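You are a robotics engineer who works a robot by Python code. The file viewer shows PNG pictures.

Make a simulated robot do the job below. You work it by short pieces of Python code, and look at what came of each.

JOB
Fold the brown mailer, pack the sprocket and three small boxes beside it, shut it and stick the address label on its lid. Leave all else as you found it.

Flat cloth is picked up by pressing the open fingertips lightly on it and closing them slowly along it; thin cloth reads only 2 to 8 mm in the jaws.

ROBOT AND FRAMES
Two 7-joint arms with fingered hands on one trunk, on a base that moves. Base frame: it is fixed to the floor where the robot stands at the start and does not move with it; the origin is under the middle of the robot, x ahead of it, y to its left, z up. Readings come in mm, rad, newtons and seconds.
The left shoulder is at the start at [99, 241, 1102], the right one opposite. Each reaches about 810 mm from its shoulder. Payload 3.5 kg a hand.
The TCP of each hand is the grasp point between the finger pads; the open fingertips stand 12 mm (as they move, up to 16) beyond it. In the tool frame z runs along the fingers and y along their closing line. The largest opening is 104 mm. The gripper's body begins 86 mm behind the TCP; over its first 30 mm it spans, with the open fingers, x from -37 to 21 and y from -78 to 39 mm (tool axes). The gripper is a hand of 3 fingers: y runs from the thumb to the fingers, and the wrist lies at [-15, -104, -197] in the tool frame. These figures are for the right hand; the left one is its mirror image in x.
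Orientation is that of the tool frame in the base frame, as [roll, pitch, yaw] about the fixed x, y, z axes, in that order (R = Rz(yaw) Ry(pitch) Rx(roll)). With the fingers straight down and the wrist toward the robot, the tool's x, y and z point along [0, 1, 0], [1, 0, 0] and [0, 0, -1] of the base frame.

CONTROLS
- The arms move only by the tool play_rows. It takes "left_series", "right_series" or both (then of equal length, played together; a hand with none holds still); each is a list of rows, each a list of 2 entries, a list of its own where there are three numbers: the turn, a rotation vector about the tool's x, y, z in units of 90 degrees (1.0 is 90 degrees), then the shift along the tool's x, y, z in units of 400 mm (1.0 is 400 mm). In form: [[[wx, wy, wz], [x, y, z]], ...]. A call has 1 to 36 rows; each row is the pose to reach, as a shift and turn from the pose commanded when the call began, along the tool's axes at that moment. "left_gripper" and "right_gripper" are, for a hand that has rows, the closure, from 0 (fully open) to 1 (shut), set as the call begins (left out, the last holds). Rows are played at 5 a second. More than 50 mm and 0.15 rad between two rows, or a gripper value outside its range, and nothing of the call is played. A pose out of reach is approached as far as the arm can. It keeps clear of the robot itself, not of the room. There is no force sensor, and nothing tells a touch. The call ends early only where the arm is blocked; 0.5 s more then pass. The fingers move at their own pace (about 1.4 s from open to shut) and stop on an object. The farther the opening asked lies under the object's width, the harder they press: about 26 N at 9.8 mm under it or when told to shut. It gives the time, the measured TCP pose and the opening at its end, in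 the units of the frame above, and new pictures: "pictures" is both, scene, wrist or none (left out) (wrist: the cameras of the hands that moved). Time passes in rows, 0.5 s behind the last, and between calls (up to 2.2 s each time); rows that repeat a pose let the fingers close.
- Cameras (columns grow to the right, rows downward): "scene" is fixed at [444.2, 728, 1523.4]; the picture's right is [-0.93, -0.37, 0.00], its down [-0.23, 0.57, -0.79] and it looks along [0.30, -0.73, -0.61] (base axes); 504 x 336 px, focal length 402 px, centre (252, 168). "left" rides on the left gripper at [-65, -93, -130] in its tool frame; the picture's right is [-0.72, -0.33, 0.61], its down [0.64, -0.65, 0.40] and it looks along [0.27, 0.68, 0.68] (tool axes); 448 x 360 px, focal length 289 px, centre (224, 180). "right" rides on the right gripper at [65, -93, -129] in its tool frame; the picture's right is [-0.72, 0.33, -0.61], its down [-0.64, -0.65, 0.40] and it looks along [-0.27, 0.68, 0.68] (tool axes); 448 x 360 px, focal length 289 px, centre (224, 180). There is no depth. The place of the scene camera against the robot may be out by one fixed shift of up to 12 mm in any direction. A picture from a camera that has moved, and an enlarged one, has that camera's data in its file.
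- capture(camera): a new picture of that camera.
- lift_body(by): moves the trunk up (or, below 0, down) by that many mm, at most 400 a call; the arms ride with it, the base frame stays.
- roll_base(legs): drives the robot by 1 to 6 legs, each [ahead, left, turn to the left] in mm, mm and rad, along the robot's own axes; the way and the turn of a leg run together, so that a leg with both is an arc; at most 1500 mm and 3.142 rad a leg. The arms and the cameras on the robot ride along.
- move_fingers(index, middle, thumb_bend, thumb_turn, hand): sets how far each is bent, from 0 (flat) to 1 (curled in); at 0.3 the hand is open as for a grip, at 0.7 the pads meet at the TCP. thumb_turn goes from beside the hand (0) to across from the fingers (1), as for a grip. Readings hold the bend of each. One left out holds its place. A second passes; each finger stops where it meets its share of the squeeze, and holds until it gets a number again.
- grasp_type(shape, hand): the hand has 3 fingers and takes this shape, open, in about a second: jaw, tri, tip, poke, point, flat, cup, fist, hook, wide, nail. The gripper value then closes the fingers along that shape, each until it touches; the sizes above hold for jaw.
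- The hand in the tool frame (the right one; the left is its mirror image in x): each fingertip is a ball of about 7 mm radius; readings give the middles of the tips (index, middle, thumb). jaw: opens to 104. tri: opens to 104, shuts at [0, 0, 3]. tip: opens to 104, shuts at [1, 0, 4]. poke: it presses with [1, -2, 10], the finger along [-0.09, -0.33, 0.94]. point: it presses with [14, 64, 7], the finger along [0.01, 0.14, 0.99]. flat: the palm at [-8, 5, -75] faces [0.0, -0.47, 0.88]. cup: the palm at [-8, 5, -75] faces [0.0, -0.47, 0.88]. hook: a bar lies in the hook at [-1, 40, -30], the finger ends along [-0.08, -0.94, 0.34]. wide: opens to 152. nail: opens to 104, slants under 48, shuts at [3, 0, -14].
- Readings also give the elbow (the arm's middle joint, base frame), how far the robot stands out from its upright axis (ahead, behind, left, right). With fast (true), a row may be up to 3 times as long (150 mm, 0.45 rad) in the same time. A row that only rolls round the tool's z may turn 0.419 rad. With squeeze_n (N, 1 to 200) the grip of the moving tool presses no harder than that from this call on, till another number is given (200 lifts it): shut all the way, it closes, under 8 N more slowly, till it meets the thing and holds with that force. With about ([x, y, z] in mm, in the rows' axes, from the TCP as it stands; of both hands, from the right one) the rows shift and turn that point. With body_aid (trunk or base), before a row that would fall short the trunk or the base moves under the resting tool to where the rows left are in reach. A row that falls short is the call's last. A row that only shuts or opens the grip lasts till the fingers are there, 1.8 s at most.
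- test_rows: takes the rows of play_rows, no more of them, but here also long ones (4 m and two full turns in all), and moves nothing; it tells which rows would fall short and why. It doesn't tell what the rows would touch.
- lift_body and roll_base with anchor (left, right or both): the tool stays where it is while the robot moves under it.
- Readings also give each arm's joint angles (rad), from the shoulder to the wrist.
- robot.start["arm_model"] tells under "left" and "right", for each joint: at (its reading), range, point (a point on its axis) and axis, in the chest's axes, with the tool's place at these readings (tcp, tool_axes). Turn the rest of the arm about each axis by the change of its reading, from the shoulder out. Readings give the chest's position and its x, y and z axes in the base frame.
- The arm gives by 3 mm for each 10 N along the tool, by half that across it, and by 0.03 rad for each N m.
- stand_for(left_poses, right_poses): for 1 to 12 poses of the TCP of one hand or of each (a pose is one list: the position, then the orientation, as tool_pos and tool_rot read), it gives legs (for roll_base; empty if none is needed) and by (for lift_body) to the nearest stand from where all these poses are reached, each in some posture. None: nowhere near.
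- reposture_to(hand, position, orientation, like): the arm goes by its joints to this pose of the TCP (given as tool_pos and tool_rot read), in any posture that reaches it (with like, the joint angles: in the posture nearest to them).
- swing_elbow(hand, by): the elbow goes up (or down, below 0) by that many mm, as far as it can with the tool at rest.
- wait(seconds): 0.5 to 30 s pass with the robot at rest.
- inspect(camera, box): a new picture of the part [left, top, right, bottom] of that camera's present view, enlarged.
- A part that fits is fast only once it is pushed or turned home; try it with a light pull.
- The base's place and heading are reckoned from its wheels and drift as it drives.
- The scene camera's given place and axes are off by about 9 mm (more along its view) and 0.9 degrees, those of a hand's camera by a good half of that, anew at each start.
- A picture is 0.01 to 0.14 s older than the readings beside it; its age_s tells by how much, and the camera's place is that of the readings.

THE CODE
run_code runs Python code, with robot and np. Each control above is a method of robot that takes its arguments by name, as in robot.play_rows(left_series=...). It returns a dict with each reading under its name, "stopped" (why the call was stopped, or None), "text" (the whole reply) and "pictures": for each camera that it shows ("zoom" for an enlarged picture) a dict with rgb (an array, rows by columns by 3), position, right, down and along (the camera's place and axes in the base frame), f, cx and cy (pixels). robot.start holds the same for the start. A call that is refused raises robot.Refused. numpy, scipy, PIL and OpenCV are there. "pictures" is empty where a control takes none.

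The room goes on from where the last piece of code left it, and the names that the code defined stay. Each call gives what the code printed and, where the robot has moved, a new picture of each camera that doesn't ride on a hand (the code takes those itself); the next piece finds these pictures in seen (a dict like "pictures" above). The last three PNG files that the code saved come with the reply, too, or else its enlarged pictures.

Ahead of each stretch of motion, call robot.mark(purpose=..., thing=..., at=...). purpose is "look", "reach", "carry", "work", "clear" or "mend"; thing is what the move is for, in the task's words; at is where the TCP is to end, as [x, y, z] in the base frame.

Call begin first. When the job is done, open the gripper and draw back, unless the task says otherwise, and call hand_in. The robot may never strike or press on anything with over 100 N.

Request:
begin()

```text
The code runs in /workdir/runs/start0.
clock: 0.0
left_tool_pos: [390.7, 216.3, 1100.6]
left_tool_rot: [3.141, -0.001, 1.573]
left_opening: 103.7
left_shape: jaw
left_bend: [0.3, 0.3, 0.3, 0.97]
left_fingertips: [[-5.9, 57.7, 2.9], [11.2, 58.4, 4.4], [-0.3, -58.8, 2.2]]
left_joint angles: [1.95, 0.932, -0.826, 2.374, 1.611, -2.011, 1.344]
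left_elbow: [292.0, 470.2, 1149.1]
right_tool_pos: [494.4, -159.0, 1038.0]
right_tool_rot: [-3.141, 0.001, 1.571]
right_opening: 103.7
right_shape: jaw
right_bend: [0.3, 0.3, 0.3, 0.97]
right_fingertips: [[6.3, 58.3, 3.4], [-11.0, 58.6, 3.6], [-0.1, -59.7, 2.2]]
right_joint angles: [1.62, 0.632, -0.853, 2.149, 1.08, -2.011, 1.166]
right_elbow: [356.8, -402.4, 1074.4]
trunk travel left (down, up): [-200.0, 554.0]
robot x, y, heading: [-4.9, 1.3, -0.001]
stands out: [571.0, 240.0, 543.0, 475.0]
chest position: [79.6, 0.6, 1105.4]
chest axes: [[0.9752, 0.0, -0.2213], [0.0, 1.0, 0.0], [0.2213, 0.0, 0.9752]]
at 0 s; pictures: scene
```

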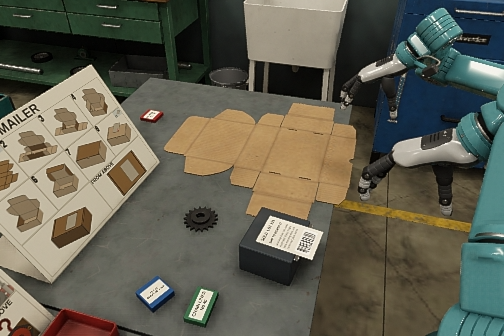

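```python
from PIL import Image
import json
print(robot.start.keys())
print(robot.start['text'])
print(json.dumps(robot.start['arm_model']))
def save(p,name,scale=1):
    im=Image.fromarray(p['rgb'])
    if scale!=1: im=im.resize((int(im.width*scale),int(im.height*scale)),Image.LANCZOS)
    im.save(name)
r=robot.inspect(camera='scene',box=[0,60,170,290]); z=r['pictures']['zoom']; print(z['rgb'].shape, {k:v for k,v in z.items() if k!='rgb'}); save(z,'a.png')
r=robot.inspect(camera='scene',box=[150,90,370,240]); save(r['pictures']['zoom'],'b.png')
r=robot.inspect(camera='scene',box=[120,190,340,336]); save(r['pictures']['zoom'],'c.png')
```

```text
dict_keys(['stopped', 'text', 'clock', 'left_tool_pos', 'left_tool_rot', 'left_opening', 'left_shape', 'left_bend', 'left_fingertips', 'left_joint angles', 'left_elbow', 'right_tool_pos', 'right_tool_rot', 'right_opening', 'right_shape', 'right_bend', 'right_fingertips', 'right_joint angles', 'right_elbow', 'trunk travel left (down, up)', 'robot x, y, heading', 'stands out', 'chest position', 'chest axes', 'pictures', 'arm_model'])
clock: 0.0
left_tool_pos: [390.7, 216.3, 1100.6]
left_tool_rot: [3.141, -0.001, 1.573]
left_opening: 103.7
left_shape: jaw
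left_bend: [0.3, 0.3, 0.3, 0.97]
left_fingertips: [[-5.9, 57.7, 2.9], [11.2, 58.4, 4.4], [-0.3, -58.8, 2.2]]
left_joint angles: [1.95, 0.932, -0.826, 2.374, 1.611, -2.011, 1.344]
left_elbow: [292.0, 470.2, 1149.1]
right_tool_pos: [494.4, -159.0, 1038.0]
right_tool_rot: [-3.141, 0.001, 1.571]
right_opening: 103.7
right_shape: jaw
right_bend: [0.3, 0.3, 0.3, 0.97]
right_fingertips: [[6.3, 58.3, 3.4], [-11.0, 58.6, 3.6], [-0.1, -59.7, 2.2]]
right_joint angles: [1.62, 0.632, -0.853, 2.149, 1.08, -2.011, 1.166]
right_elbow: [356.8, -402.4, 1074.4]
trunk travel left (down, up): [-200.0, 554.0]
robot x, y, heading: [-4.9, 1.3, -0.001]
stands out: [571.0, 240.0, 543.0, 475.0]
chest position: [79.6, 0.6, 1105.4]
chest axes: [[0.9752, 0.0, -0.2213], [0.0, 1.0, 0.0], [0.2213, 0.0, 0.9752]]
{"left": {"at": [1.95006, 0.93183, -0.82484, 2.37382, 1.61129, -2.0101, 1.34303], "range": [[-1.15192, 2.96706], [-0.40143, 2.56563], [-2.56563, 2.56563], [0.03491, 2.51327], [-2.86234, 2.86234], [-2.00713, 2.00713], [-3.00197, 3.00197]], "point": [[20.0, 173.5, 0.0], [20.0, 240.5, 0.0], [70.1, 313.1, 20.0], [195.6, 470.0, 91.0], [195.6, 398.4, 151.3], [159.1, 231.5, 232.8], [201.1, 231.5, 197.3]], "axis": [[0.0, -1.0, 0.0], [-0.3703, 0.0, 0.9289], [-0.554, -0.8027, -0.2208], [0.778, -0.4048, -0.4805], [0.1928, 0.8817, -0.4306], [-0.6289, -0.2258, -0.744], [-0.7637, 0.0, 0.6456]], "slides": [false, false, false, false, false, false, false], "tcp": [304.6, 216.4, 63.6], "tool_axes": [[0.0, 1.0, 0.0], [0.9752, 0.0, 0.2214], [0.2214, 0.0, -0.9752]]}, "right": {"at": [1.62001, 0.63216, -0.85382, 2.14902, 1.08036, -2.00992, 1.1664], "range": [[-1.15192, 2.96706], [-0.40143, 2.56563], [-2.56563, 2.56563], [0.03491, 2.51327], [-2.86234, 2.86234], [-2.00713, 2.00713], [-3.00197, 3.00197]], "point": [[20.0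, -173.5, 0.0], [20.0, -240.5, 0.0], [92.9, -294.0, 3.6], [274.9, -401.2, 31.5], [292.3, -331.8, 91.7], [274.3, -174.2, 195.1], [316.3, -174.2, 159.6]], "axis": [[0.0, -1.0, 0.0], [0.0493, 0.0, -0.9988], [0.8058, -0.5908, 0.0397], [-0.4249, -0.5301, 0.7338], [-0.095, 0.8322, 0.5462], [0.594, -0.3929, 0.702], [0.7634, 0.0001, -0.6459]], "slides": [false, false, false, false, false, false, false], "tcp": [419.8, -159.1, 25.9], "tool_axes": [[-0.0005, 1.0, -0.0004], [0.9753, 0.0006, 0.221], [0.221, -0.0003, -0.9753]]}}
(336, 504, 3) {'position': array([ 444.2,  728. , 1523.4]), 'right': array([-0.9274, -0.374 ,  0.    ]), 'down': array([-0.2294,  0.5687, -0.7899]), 'along': array([ 0.2954, -0.7326, -0.6133]), 'f': 586.7, 'cx': 368.1, 'cy': 157.8, 'age_s': 0.096}
at 0 s; pictures: a.png, b.png, c.png
```

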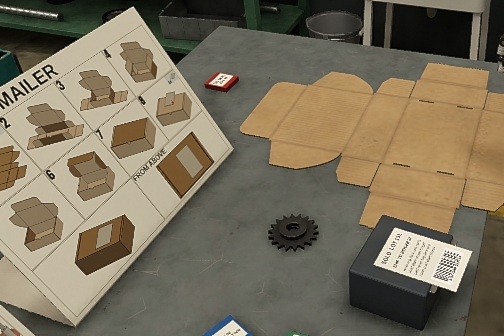

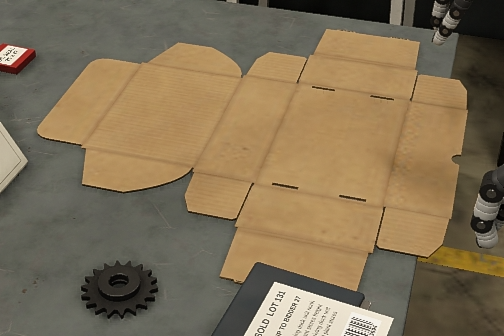

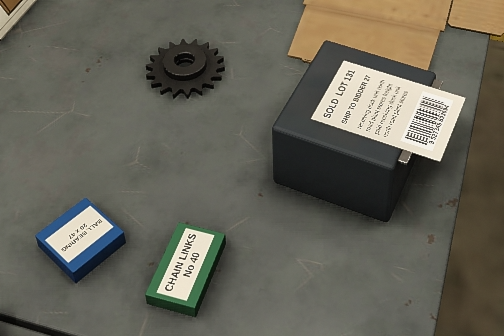

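```python
def zoom(box,name,cam='scene',scale=2):
    r=robot.inspect(camera=cam,box=box); z=r['pictures']['zoom']; save(z,name,scale); return z
z=zoom([0,90,84,146+20],'a.png')
z=zoom([60,75,160,175],'b.png')
z=zoom([0,150,150,260],'c.png')
```

```text
at 0 s; pictures: a.png, b.png, c.png
```

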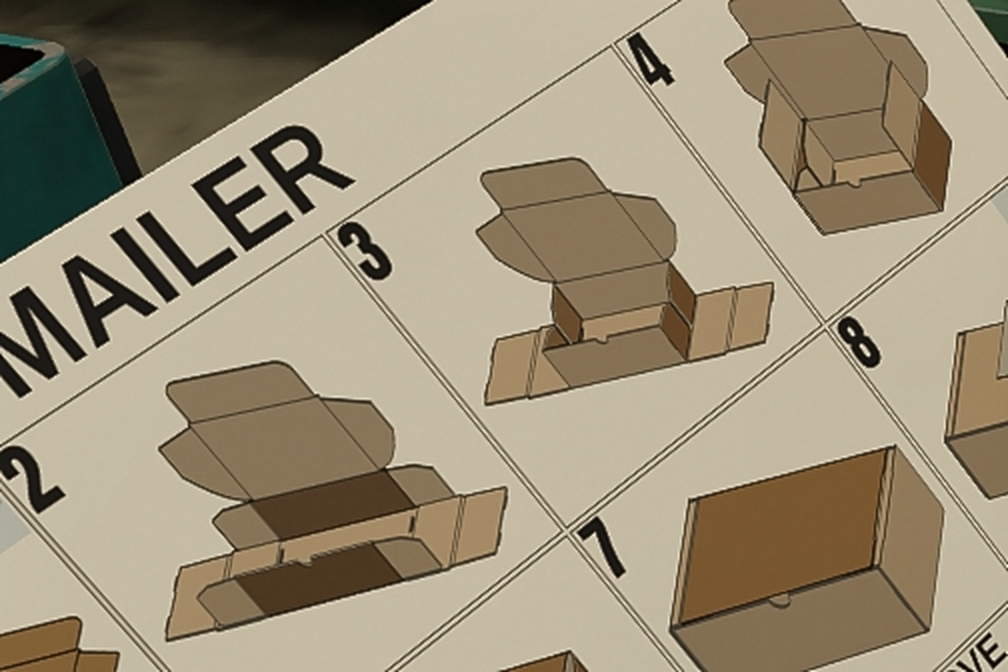

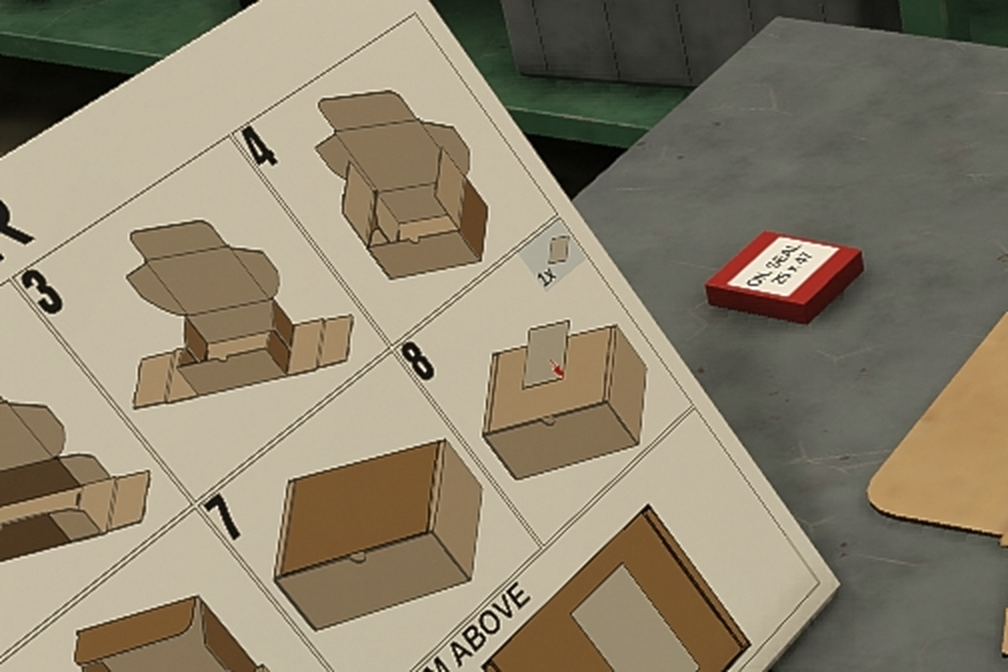

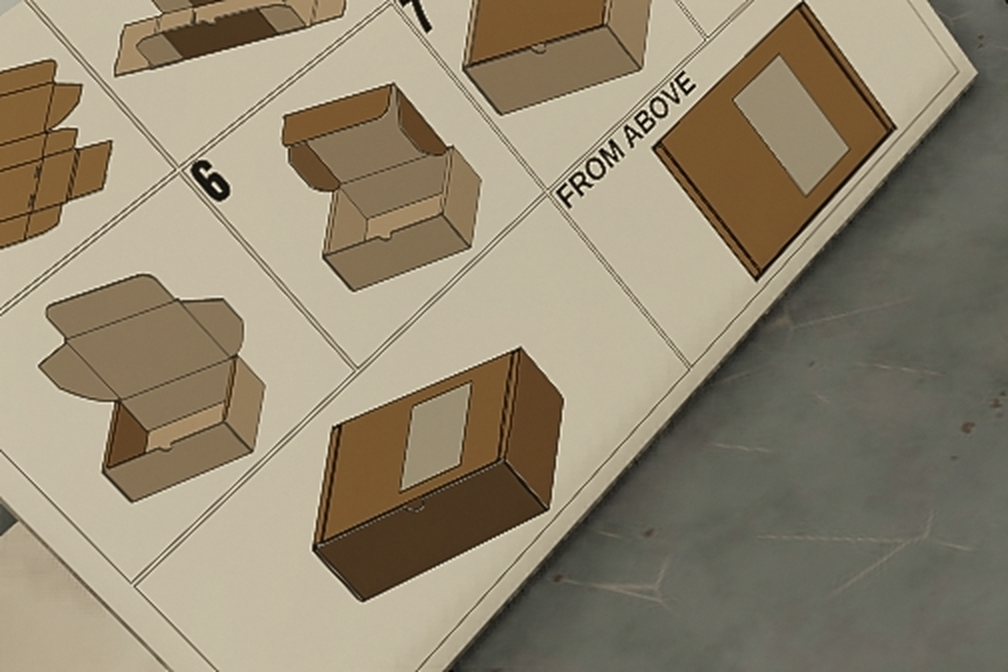

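```python
L0=robot.capture(camera='left')['pictures']['left']; R0=robot.capture(camera='right')['pictures']['right']; S0=robot.capture(camera='scene')['pictures']['scene']
for p in (L0,R0,S0): print({k:v for k,v in p.items() if k!='rgb'})
save(L0,'a.png',2); save(R0,'b.png',2); save(S0,'c.png',2)
```

```text
{'position': array([ 297.3,  151.9, 1230.8]), 'right': array([-0.3276, -0.719 , -0.6129]), 'down': array([-0.6532,  0.6411, -0.4029]), 'along': array([ 0.6826,  0.2683, -0.6797]), 'f': 289.2, 'cx': 224.0, 'cy': 180.0, 'age_s': 0.11}
{'position': array([ 402. ,  -94.6, 1167.5]), 'right': array([ 0.327 , -0.7186,  0.6137]), 'down': array([-0.6526, -0.6414, -0.4033]), 'along': array([ 0.6835, -0.2686, -0.6787]), 'f': 289.2, 'cx': 224.0, 'cy': 180.0, 'age_s': 0.088}
{'position': array([ 444.2,  728. , 1523.4]), 'right': array([-0.9274, -0.374 ,  0.    ]), 'down': array([-0.2294,  0.5687, -0.7899]), 'along': array([ 0.2954, -0.7326, -0.6133]), 'f': 401.6, 'cx': 252.0, 'cy': 168.0, 'age_s': 0.096}
at 0 s; pictures: a.png, b.png, c.png
```

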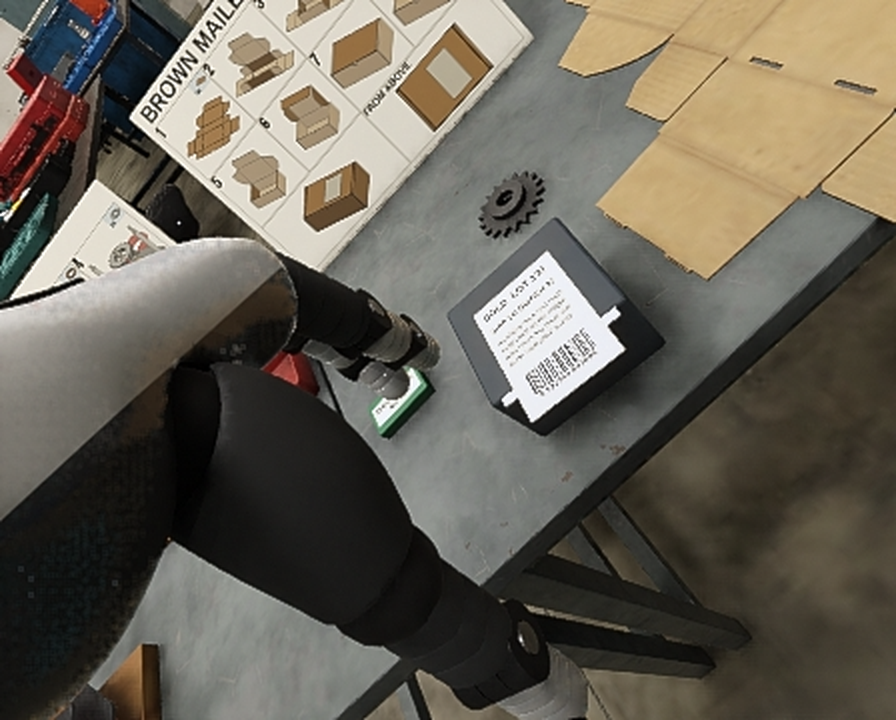

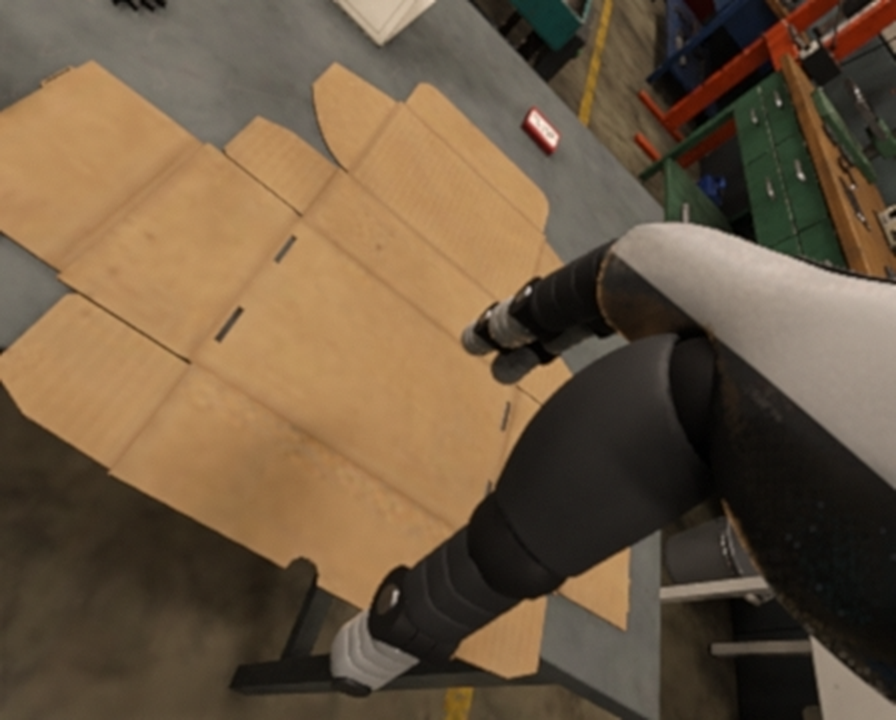

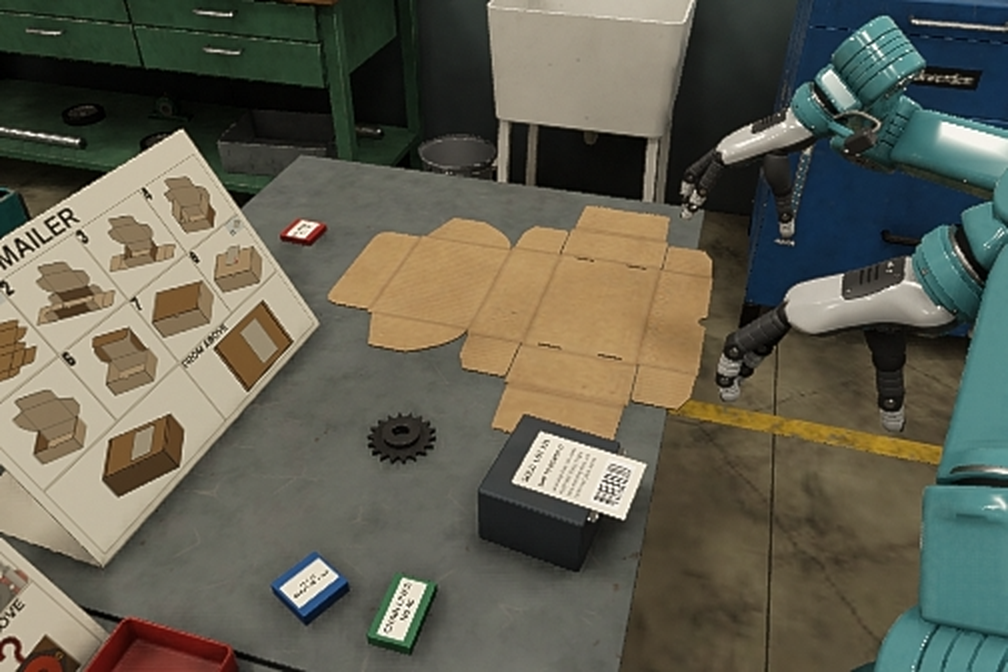

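```python
from PIL import ImageDraw
from scipy.spatial.transform import Rotation as Rot
import cv2
def ray(p,u,v):
    d=p['along']+p['right']*(u-p['cx'])/p['f']+p['down']*(v-p['cy'])/p['f']
    return np.array(p['position'],float), d/np.linalg.norm(d)
def onz(p,u,v,z):
    o,d=ray(p,u,v); return o+d*(z-o[2])/d[2]
def proj(p,X):
    d=np.array(X,float)-p['position']; zz=d@p['along']
    return np.array([p['cx']+p['f']*(d@p['right'])/zz, p['cy']+p['f']*(d@p['down'])/zz])
def tri(obs):
    A=np.zeros((3,3));b=np.zeros(3)
    for p,u,v in obs:
        o,d=ray(p,u,v); M=np.eye(3)-np.outer(d,d); A+=M;b+=M@o
    X=np.linalg.solve(A,b)
    res=[np.linalg.norm(np.cross(X-ray(p,u,v)[0],ray(p,u,v)[1])) for p,u,v in obs]
    return X,np.round(res,1)
def ortho(p,z,xr,yr,s=2.0):
    # top view: picture up = +x, picture left = +y
    xs=np.arange(xr[1],xr[0],-1/s); ys=np.arange(yr[1],yr[0],-1/s)
    XX,YY=np.meshgrid(xs,ys,indexing='ij')
    D=np.stack([XX,YY,np.full_like(XX,z)],-1)-p['position']
    zz=D@p['along']
    u=p['cx']+p['f']*(D@p['right'])/zz; v=p['cy']+p['f']*(D@p['down'])/zz
    return cv2.remap(p['rgb'],(u-0.5).astype(np.float32),(v-0.5).astype(np.float32),cv2.INTER_CUBIC)
def gridim(img,xr,yr,s,step=50):
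    im=Image.fromarray(img); d=ImageDraw.Draw(im,'RGBA')
    for x in range(int(np.ceil(xr[0]/step))*step,int(xr[1])+1,step):
        d.line([(0,(xr[1]-x)*s),(im.width,(xr[1]-x)*s)],fill=(0,255,255,70)); d.text((2,(xr[1]-x)*s),str(x),fill=(255,255,0,255))
    for y in range(int(np.ceil(yr[0]/step))*step,int(yr[1])+1,step):
        d.line([((yr[1]-y)*s,0),((yr[1]-y)*s,im.height)],fill=(0,255,255,70)); d.text(((yr[1]-y)*s+2,2),str(y),fill=(255,255,0,255))
    return im
ZS=zoom([222,150,366,222],'a.png')
ZL=zoom([290,0,448,140],'b.png',cam='left')
ZR=zoom([0,20,220,260],'c.png',cam='right')
```

```text
at 0 s; pictures: a.png, b.png, c.png
```

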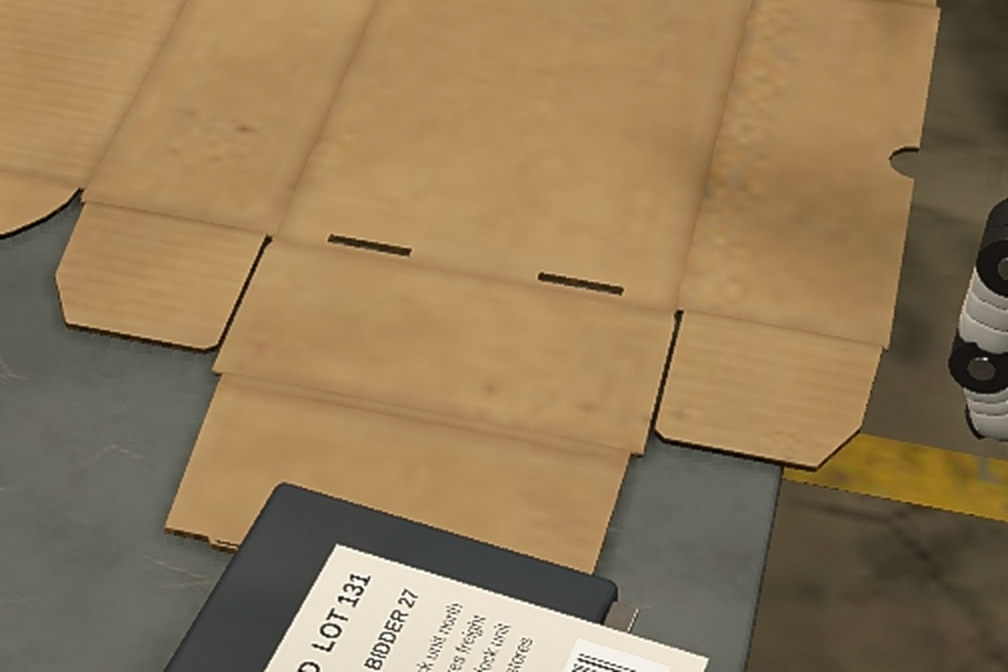

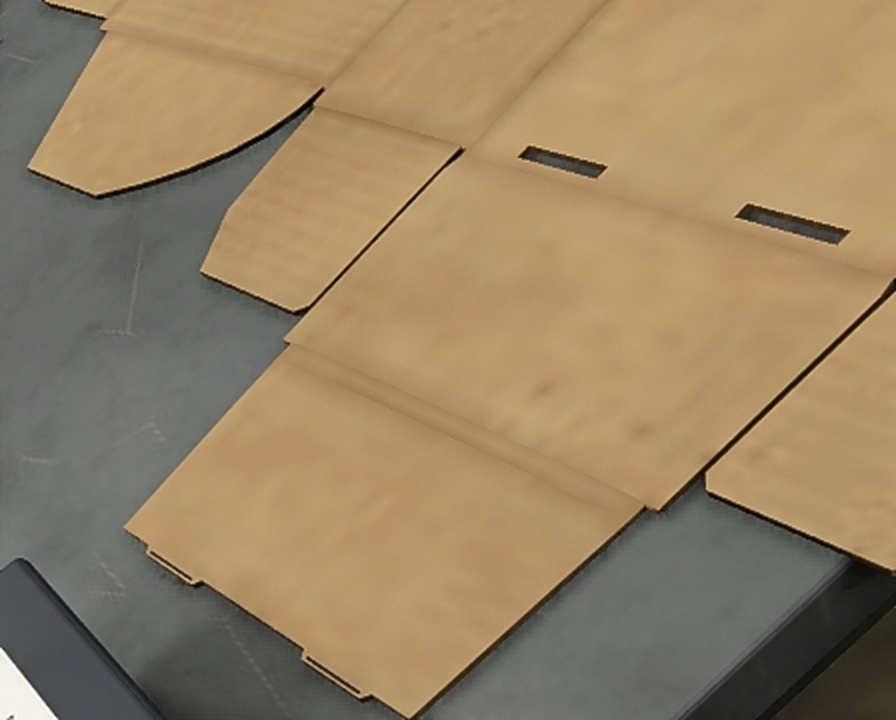

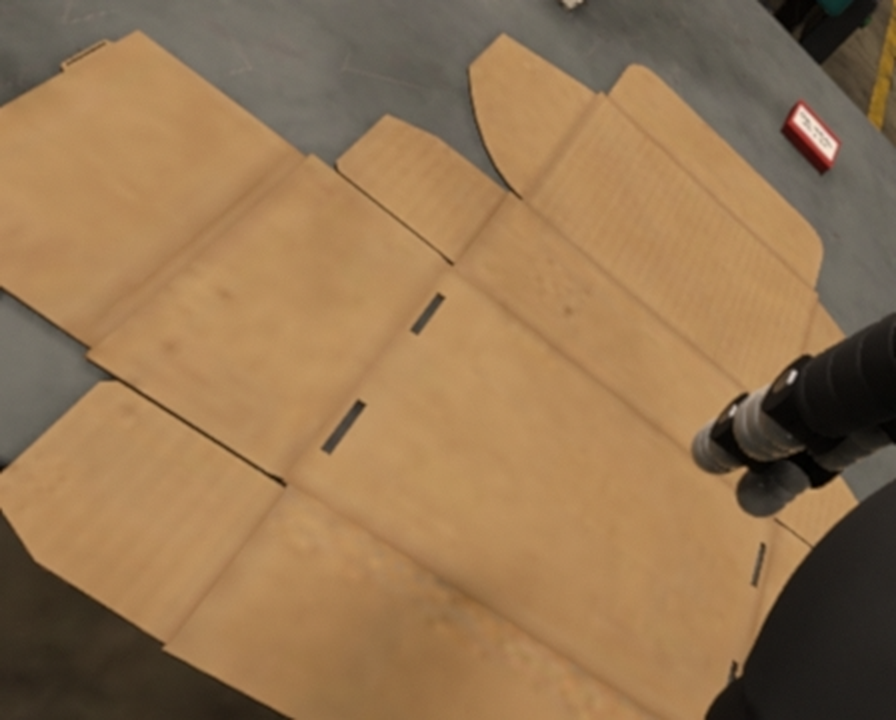

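```python
pts={'slotA':[(ZS,370,245),(ZL,563,162),(ZR,428,314)],
'slotB':[(ZS,581,284),(ZL,793,224),(ZR,343,427)],
'backcorner':[(ZS,269,237),(ZL,463,148),(ZR,454,264)],
'frontcorner':[(ZS,680,312),(ZL,894,281),(ZR,286,484)],
'sideb':[(ZS,212,372),(ZL,284,342),(ZR,312,154)],
'sidef':[(ZS,645,455),(ZL,660,510),(ZR,86,356)],
'rollb':[(ZS,164,528),(ZL,124,527),(ZR,138,30)]}
for k,o in pts.items():
    o=[(p,u/2,v/2) for p,u,v in o]
    print(k,*[ (np.round(tri(oo)[0],1),tri(oo)[1]) for oo in (o,o[1:],o[:2],[o[0],o[2]])])
```

```text
slotA (array([698.9, -70.5, 848.7]), array([7.1, 6.6, 1.6])) (array([706.6, -70.7, 836.5]), array([1.2, 1.2])) (array([697.6, -68. , 851.6]), array([6.7, 6.7])) (array([698.9, -72.6, 852. ]), array([3.8, 3.8]))
slotB (array([617.6, -78.4, 849.5]), array([6.3, 6.3, 0.9])) (array([622.8, -78.9, 838.1]), array([1.5, 1.5])) (array([616.7, -76.3, 851.6]), array([6.2, 6.2])) (array([617.9, -80. , 853.2]), array([3., 3.]))
backcorner (array([737.3, -62.3, 847.6]), array([6.7, 6.3, 1.5])) (array([745.8, -62.4, 836. ]), array([1.3, 1.3])) (array([735.9, -59.8, 850.5]), array([6.4, 6.4])) (array([737.4, -64.5, 850.6]), array([3.6, 3.6]))
frontcorner (array([580.3, -76.6, 849.2]), array([5.9, 7.3, 2. ])) (array([588.3, -78. , 833. ]), array([1.2, 1.2])) (array([577.4, -70.6, 854.9]), array([6.1, 6.1])) (array([580.3, -79.1, 853.2]), array([1.8, 1.8]))
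sideb (array([728.4,  18.5, 846.6]), array([7.2, 7.8, 1.8])) (array([739.1,  20.8, 832.5]), array([1.9, 1.9])) (array([725.8,  21.9, 850.5]), array([7.2, 7.2])) (array([728.9,  15.2, 849.6]), array([3.3, 3.3]))
sidef (array([572.1,   2.2, 848.2]), array([5.4, 7.1, 2.1])) (array([578. ,   3.7, 835. ]), array([2.2, 2.2])) (array([569.4,   6.1, 852.6]), array([6., 6.])) (array([ 5.729e+02, -7.000e-01,  8.518e+02]), array([1.3, 1.3]))
rollb (array([713.1,  99.4, 846.9]), array([7.2, 8. , 2.1])) (array([723. , 104.2, 833.1]), array([2.1, 2.1])) (array([710.3, 102.4, 851.1]), array([7.3, 7.3])) (array([714. ,  95.6, 849.6]), array([3.1, 3.1]))
at 0 s; pictures: none, as the robot has not moved
```

```python
ZS2=zoom([150,90,370,240],'a.png')
xr=(420,1200); yr=(-520,200)
gridim(ortho(ZS2,848,xr,yr,1.4),xr,yr,1.4).save('a.png')
gridim(ortho(R0,840,xr,yr,1.4),xr,yr,1.4).save('b.png')
xr=(380,1300); yr=(-600,620)
gridim(ortho(S0,845,xr,yr,0.9),xr,yr,0.9,100).save('c.png')
```

```text
at 0 s; pictures: a.png, b.png, c.png
```

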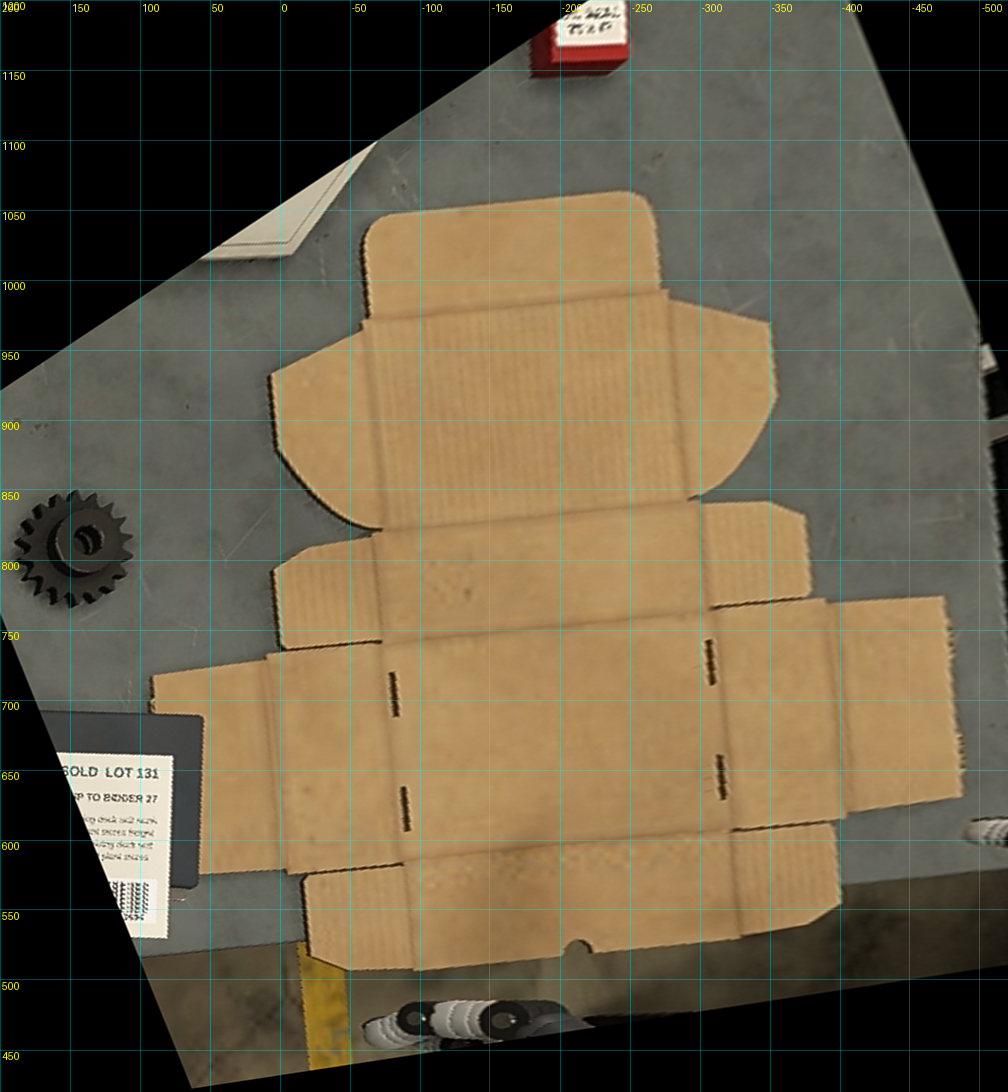

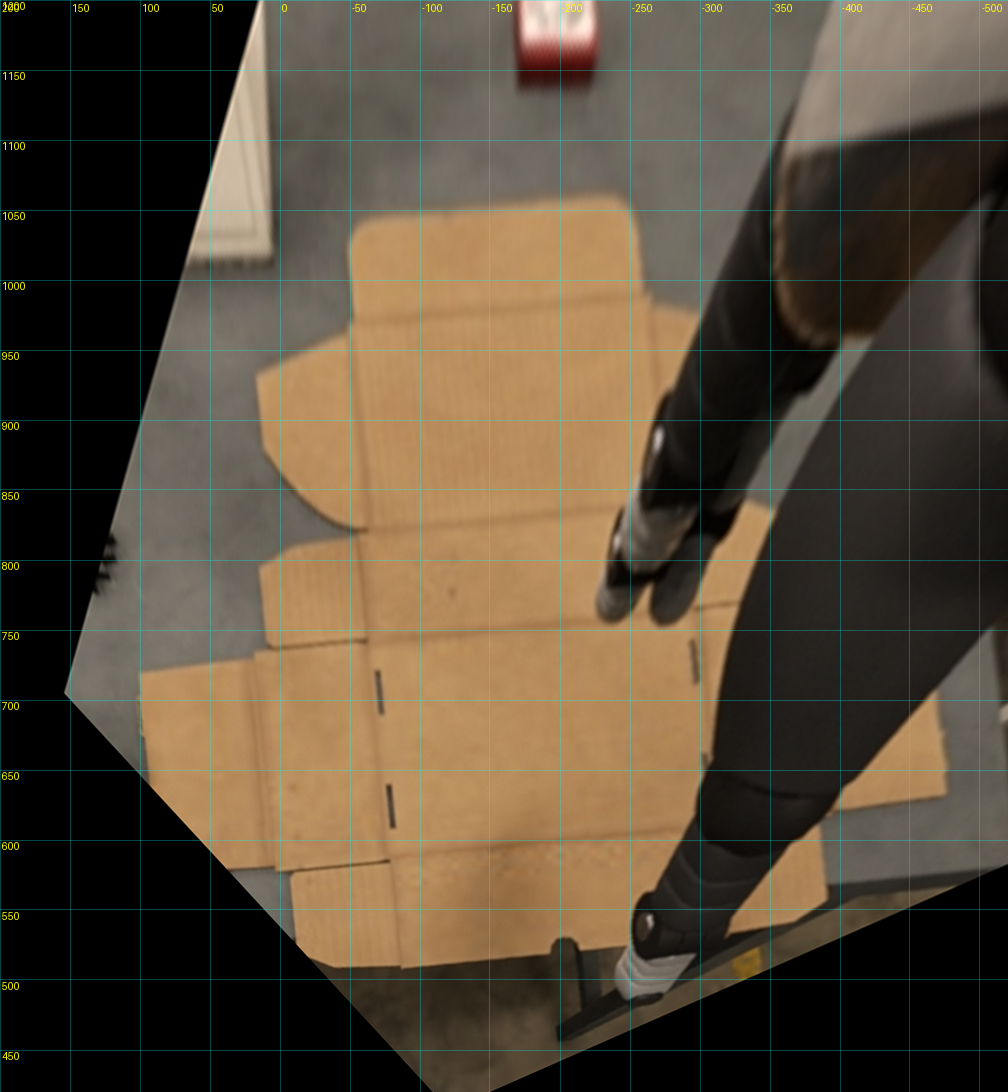

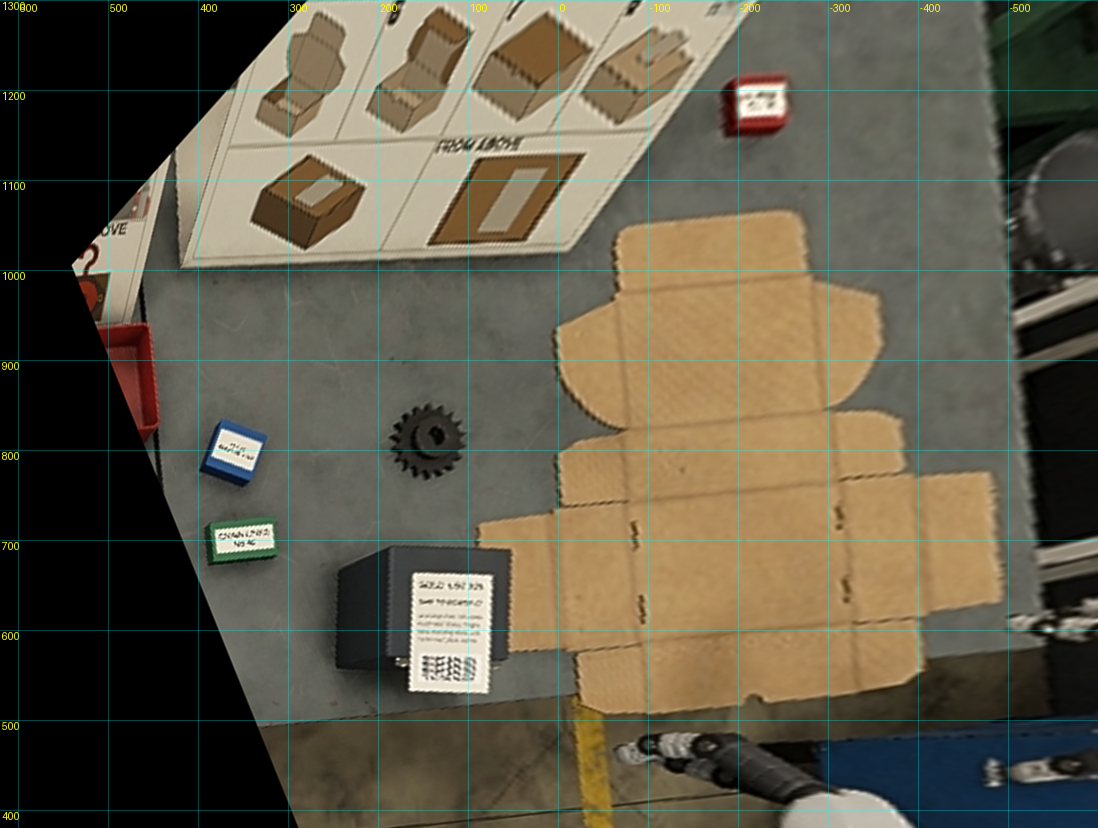

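```python
ZH1=zoom([330,0,504,130],'a.png')
ZH2=zoom([345,100,504,225],'b.png')
ZH3=zoom([150,250,250,360],'c.png',cam='right')
```

```text
at 0 s; pictures: a.png, b.png, c.png
```

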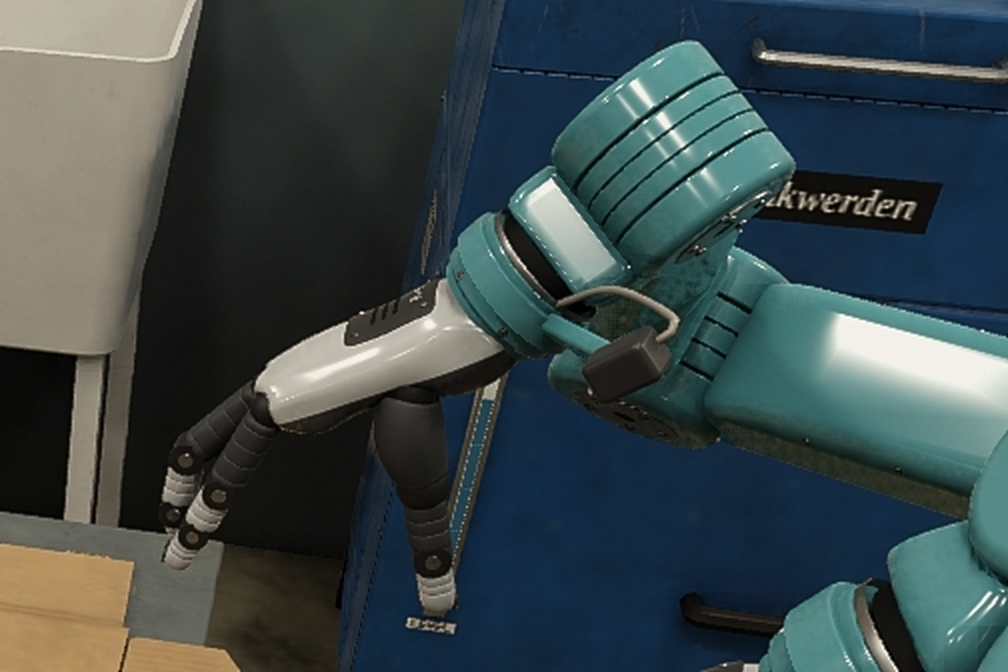

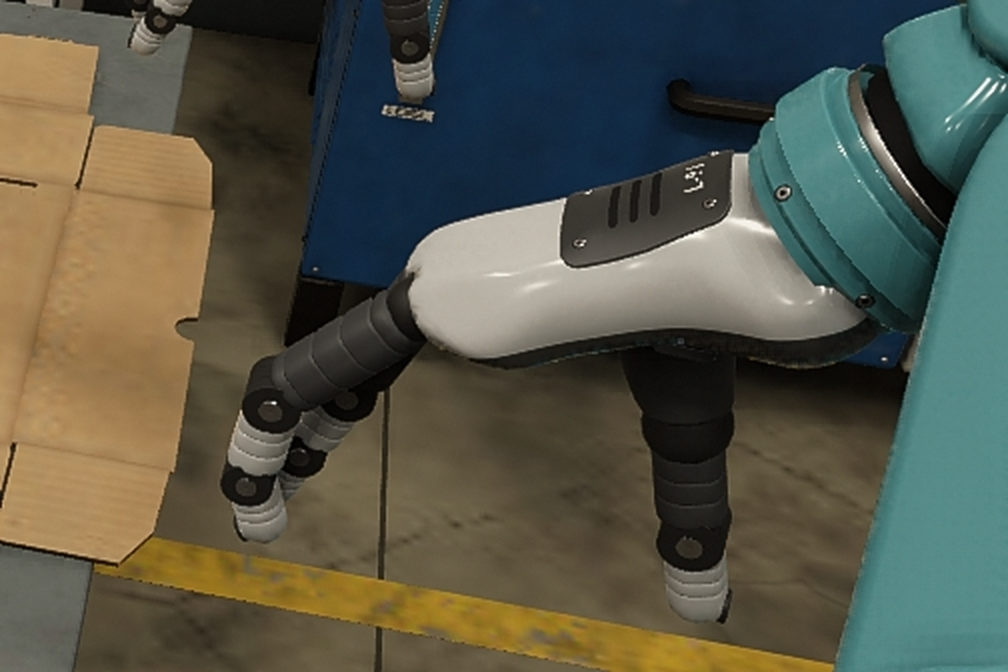

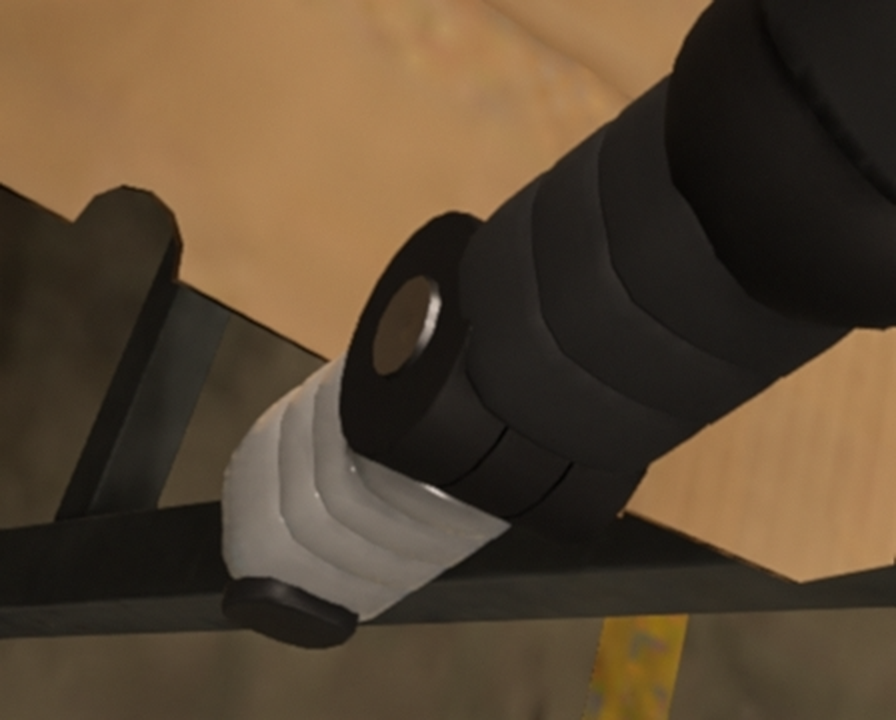

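```python
def R_of(rpy): return Rot.from_euler('xyz',rpy).as_matrix()
def rpy_of(R): return Rot.from_matrix(R).as_euler('xyz')
RD=np.array([[0,1,0],[1,0,0],[0,0,-1.]]).T
def Rz(a): return Rot.from_euler('z',a,degrees=True).as_matrix()
def Ry(a): return Rot.from_euler('y',a,degrees=True).as_matrix()
def Rx(a): return Rot.from_euler('x',a,degrees=True).as_matrix()
def pose(p,R): return [float(x) for x in p]+[float(x) for x in rpy_of(R)]
for tilt in (0,20,35,50):
  for P in ([1180,-215,860],):
    try:
        r=robot.stand_for(right_poses=[pose(P,Rz(6)@Ry(-tilt)@RD)]); print(tilt,r['text'])
    except Exception as e: print(e)
r=robot.stand_for(right_poses=[pose([900,-300,860],Rz(6)@RD),pose([520,-300,860],Rz(6)@RD)],left_poses=[pose([900,-100,860],Rz(6)@RD),pose([520,-100,860],Rz(6)@RD)]); print(r)
ZU=zoom([200,200,448,360],'a.png',cam='left')
ZU2=zoom([80,220,448,360],'b.png',cam='right')
```

```text
0 legs: [[375.0, -150.0, 0.0], [0.0, 0.0, 1.047]]
by: 100.0
20 legs: [[300.0, -225.0, 0.0], [0.0, 0.0, 1.047]]
by: 0.0
35 legs: [[300.0, -150.0, 0.0], [0.0, 0.0, 1.047]]
by: 0.0
50 legs: [[300.0, -150.0, 0.0], [0.0, 0.0, 1.047]]
by: 0.0
{'stopped': None, 'text': 'legs: None\nby: None', 'legs': None, 'by': None, 'pictures': {}}
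at 0 s; pictures: scene, a.png, b.png
```

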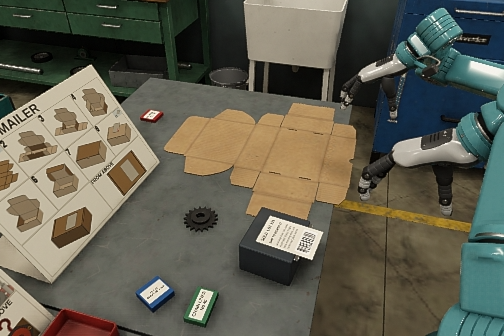

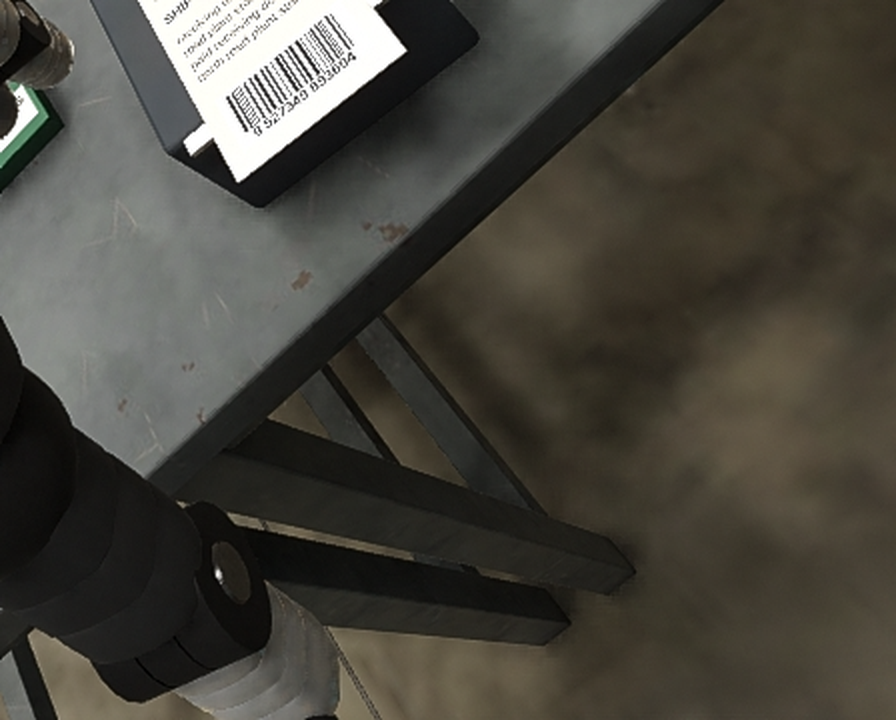

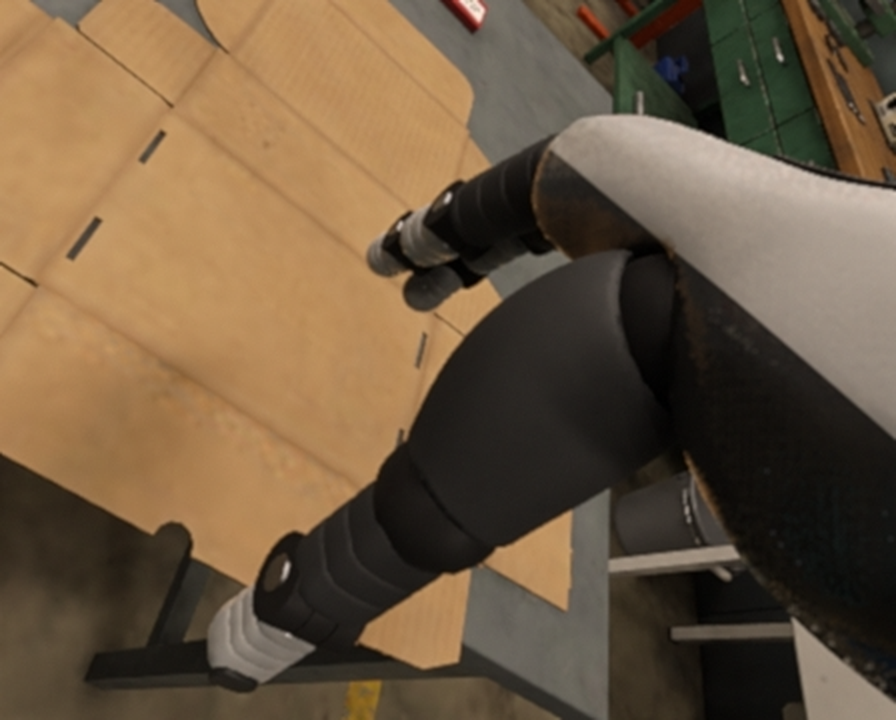

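```python
AM=robot.start['arm_model']
def rodr(ax,a):
    x,y,z=ax; K=np.array([[0,-z,y],[z,0,-x],[-y,x,0]]); return np.eye(3)+np.sin(a)*K+(1-np.cos(a))*K@K
class Arm:
    def __init__(s,m):
        s.q0=np.array(m['at']); s.rng=np.array(m['range']); s.pt=np.array(m['point']); s.ax=np.array(m['axis']); s.ax/=np.linalg.norm(s.ax,axis=1)[:,None]
        s.tcp=np.array(m['tcp']); U,_,Vt=np.linalg.svd(np.array(m['tool_axes']).T); s.R=U@Vt
    def fk(s,q):
        R=np.eye(3);t=np.zeros(3);P=[];A=[]
        for i in range(7):
            P.append(R@s.pt[i]+t);A.append(R@s.ax[i])
            Ri=rodr(s.ax[i],q[i]-s.q0[i]); ti=s.pt[i]-Ri@s.pt[i]
            t=R@ti+t;R=R@Ri
        return R@s.tcp+t,R@s.R,np.array(P),np.array(A)
    def ik(s,p,R,q,it=80,margin=0.03):
        q=np.array(q,float); lo=s.rng[:,0]+margin; hi=s.rng[:,1]-margin; mid=(lo+hi)/2
        for k in range(it):
            pp,RR,P,A=s.fk(q)
            e=np.r_[(p-pp)/300,Rot.from_matrix(R@RR.T).as_rotvec()]
            if np.linalg.norm(e)<1e-3 and k>8: break
            J=np.vstack([np.cross(A,pp-P).T/300,A.T])
            W=np.ones(7)
            for _ in range(3):
                Jw=J*W; Ji=Jw.T@np.linalg.inv(Jw@Jw.T+1e-3*np.eye(6))
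                g=-0.15*((q-mid)/((hi-lo)/2))**5*W*(k<it-20)
                dq=Ji@e+(np.eye(7)-Ji@Jw)@g
                bad=((q+dq>hi)&(q>hi-1e-3))|((q+dq<lo)&(q<lo+1e-3))
                if not bad.any(): break
                W[bad]=0
            n=np.abs(dq).max()
            if n>0.3: dq*=0.3/n
            q=np.clip(q+dq,lo,hi)
        pp,RR,P,A=s.fk(q)
        return q,np.linalg.norm(p-pp),np.degrees(np.linalg.norm(Rot.from_matrix(R@RR.T).as_rotvec()))
ARM={h:Arm(AM[h]) for h in ('left','right')}
st=robot.start
C0=np.array(st['chest position']); CA0=np.array(st['chest axes']).T
for h in ARM:
    p,R,P,A=ARM[h].fk(st[h+'_joint angles']); print(h,C0+CA0@p, np.round(C0+P@CA0.T)); print(np.round((P-p)@R), np.round(A@R,2))
def reach(h,p,R,C=C0,CA=CA0,q=None):
    q=AM[h]['at'] if q is None else q
    return ARM[h].ik(CA.T@(np.array(p)-C),CA.T@R,q)
for dz in (0,100,200):
  for tilt in (0,20,40,60):
    s=''
    for x in range(200,900,50):
        q,e,a=reach('right',[x,-80,860],Ry(-tilt)@RD,C0+[0,0,dz]); s+=(' %d'%x if e<2 and a<1 else '    ')
    print(dz,tilt,s)
```

```text
left [ 390.73251138  217.24318528 1099.69171142] [[  99.  174. 1101.]
 [  99.  241. 1101.]
 [ 152.  314. 1109.]
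 [ 290.  471. 1151.]
 [ 304.  399. 1210.]
 [ 286.  232. 1297.]
 [ 319.  232. 1253.]]
[[ -43. -292.   -1.]
 [  24. -292.   -1.]
 [  97. -238.   -9.]
 [ 254. -100.  -51.]
 [ 182.  -87. -110.]
 [  15. -104. -197.]
 [  15.  -71. -153.]] [[-1.   -0.   -0.  ]
 [ 0.   -0.16 -0.99]
 [-0.8  -0.59  0.09]
 [-0.41  0.65  0.64]
 [ 0.88  0.09  0.46]
 [-0.22 -0.78  0.59]
 [ 0.   -0.6  -0.8 ]]
right [ 494.73311298 -158.69789763 1037.9698436 ] [[  99. -173. 1101.]
 [  99. -240. 1101.]
 [ 171. -293. 1088.]
 [ 355. -401. 1075.]
 [ 385. -331. 1130.]
 [ 390. -174. 1235.]
 [ 423. -174. 1191.]]
[[ -14. -396.  -63.]
 [ -81. -396.  -63.]
 [-135. -324.  -50.]
 [-242. -140.  -37.]
 [-173. -110.  -92.]
 [ -15. -105. -197.]
 [ -15.  -71. -153.]] [[-1.   -0.    0.  ]
 [ 0.   -0.17  0.98]
 [-0.59  0.79  0.14]
 [-0.53 -0.25 -0.81]
 [ 0.83  0.03 -0.55]
 [-0.39  0.73 -0.55]
 [-0.    0.6   0.8 ]]
0 0                  400 450 500 550 600 650 700 750        
0 20                      450 500 550 600 650 700 750 800    
0 40                      450 500 550 600 650 700 750 800 850
0 60                  400 450 500 550 600 650 700 750 800    
100 0              350 400 450 500 550 600 650 700 750        
100 20              350 400 450 500 550 600 650 700 750        
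100 40              350 400 450 500 550 600 650 700 750 800    
100 60              350 400 450 500 550 600 650 700 750        
200 0  200 250 300 350 400 450 500 550 600 650 700            
200 20      250 300 350 400 450 500 550 600 650 700 750        
200 40      250 300 350 400 450 500 550 600 650 700            
200 60      250 300 350 400 450 500 550 600 650
at 0 s; pictures: none, as the robot has not moved
```

```python
def tips(r,h):
    p=np.array(r[h+'_tool_pos']); R=R_of(r[h+'_tool_rot']); return p+np.array(r[h+'_fingertips'])@R.T
def draw_balls(p,Xs,name,scale=2,rad=7):
    im=Image.fromarray(p['rgb']).resize((p['rgb'].shape[1]*scale,p['rgb'].shape[0]*scale),Image.LANCZOS); d=ImageDraw.Draw(im)
    for X in Xs:
        uv=proj(p,X)*scale; rr=rad*p['f']/((X-p['position'])@p['along'])*scale
        d.ellipse([uv[0]-rr,uv[1]-rr,uv[0]+rr,uv[1]+rr],outline=(255,0,0))
        print(np.round(X,1),np.round(uv,1),round(rr,1))
    im.save(name)
draw_balls(ZH2,np.vstack([tips(st,'left'),tips(st,'right')]),'a.png')
ZLf=zoom([160,140,240,210],'b.png',cam='left'); draw_balls(ZLf,tips(st,'left'),'b.png')
ZRf=zoom([215,140,295,210],'c.png',cam='right'); draw_balls(ZRf,tips(st,'right'),'c.png')
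print(onz(S0,372,160,0), onz(S0,435,172,0))
```

```text
[ 448.4  210.5 1097.7] [291.5 503.6] 23.6
[ 449.1  227.6 1096.2] [279.  542.9] 24.0
[ 331.9  215.9 1098.4] [712.4 617.3] 25.1
[ 552.7 -152.7 1034.6] [158.7  57.1] 15.5
[ 553.  -170.  1034.4] [165.6  39.8] 15.3
[ 434.7 -159.1 1035.8] [430.4  98.2] 16.0
[ 448.4  210.5 1097.7] [551.3 304.8] 99.5
[ 449.1  227.6 1096.2] [395.1 461.4] 96.7
[ 331.9  215.9 1098.4] [1236.8 2043.3] 159.2
[ 552.7 -152.7 1034.6] [263.6 305. ] 99.7
[ 553.  -170.  1034.4] [433.2 460.1] 97.4
[ 434.7 -159.1 1035.8] [-418.2 2097.2] 161.3
[  502.47338548 -1453.42895163     0.        ] [  126.65313516 -1472.75354911     0.        ]
at 0 s; pictures: a.png, b.png, c.png
```

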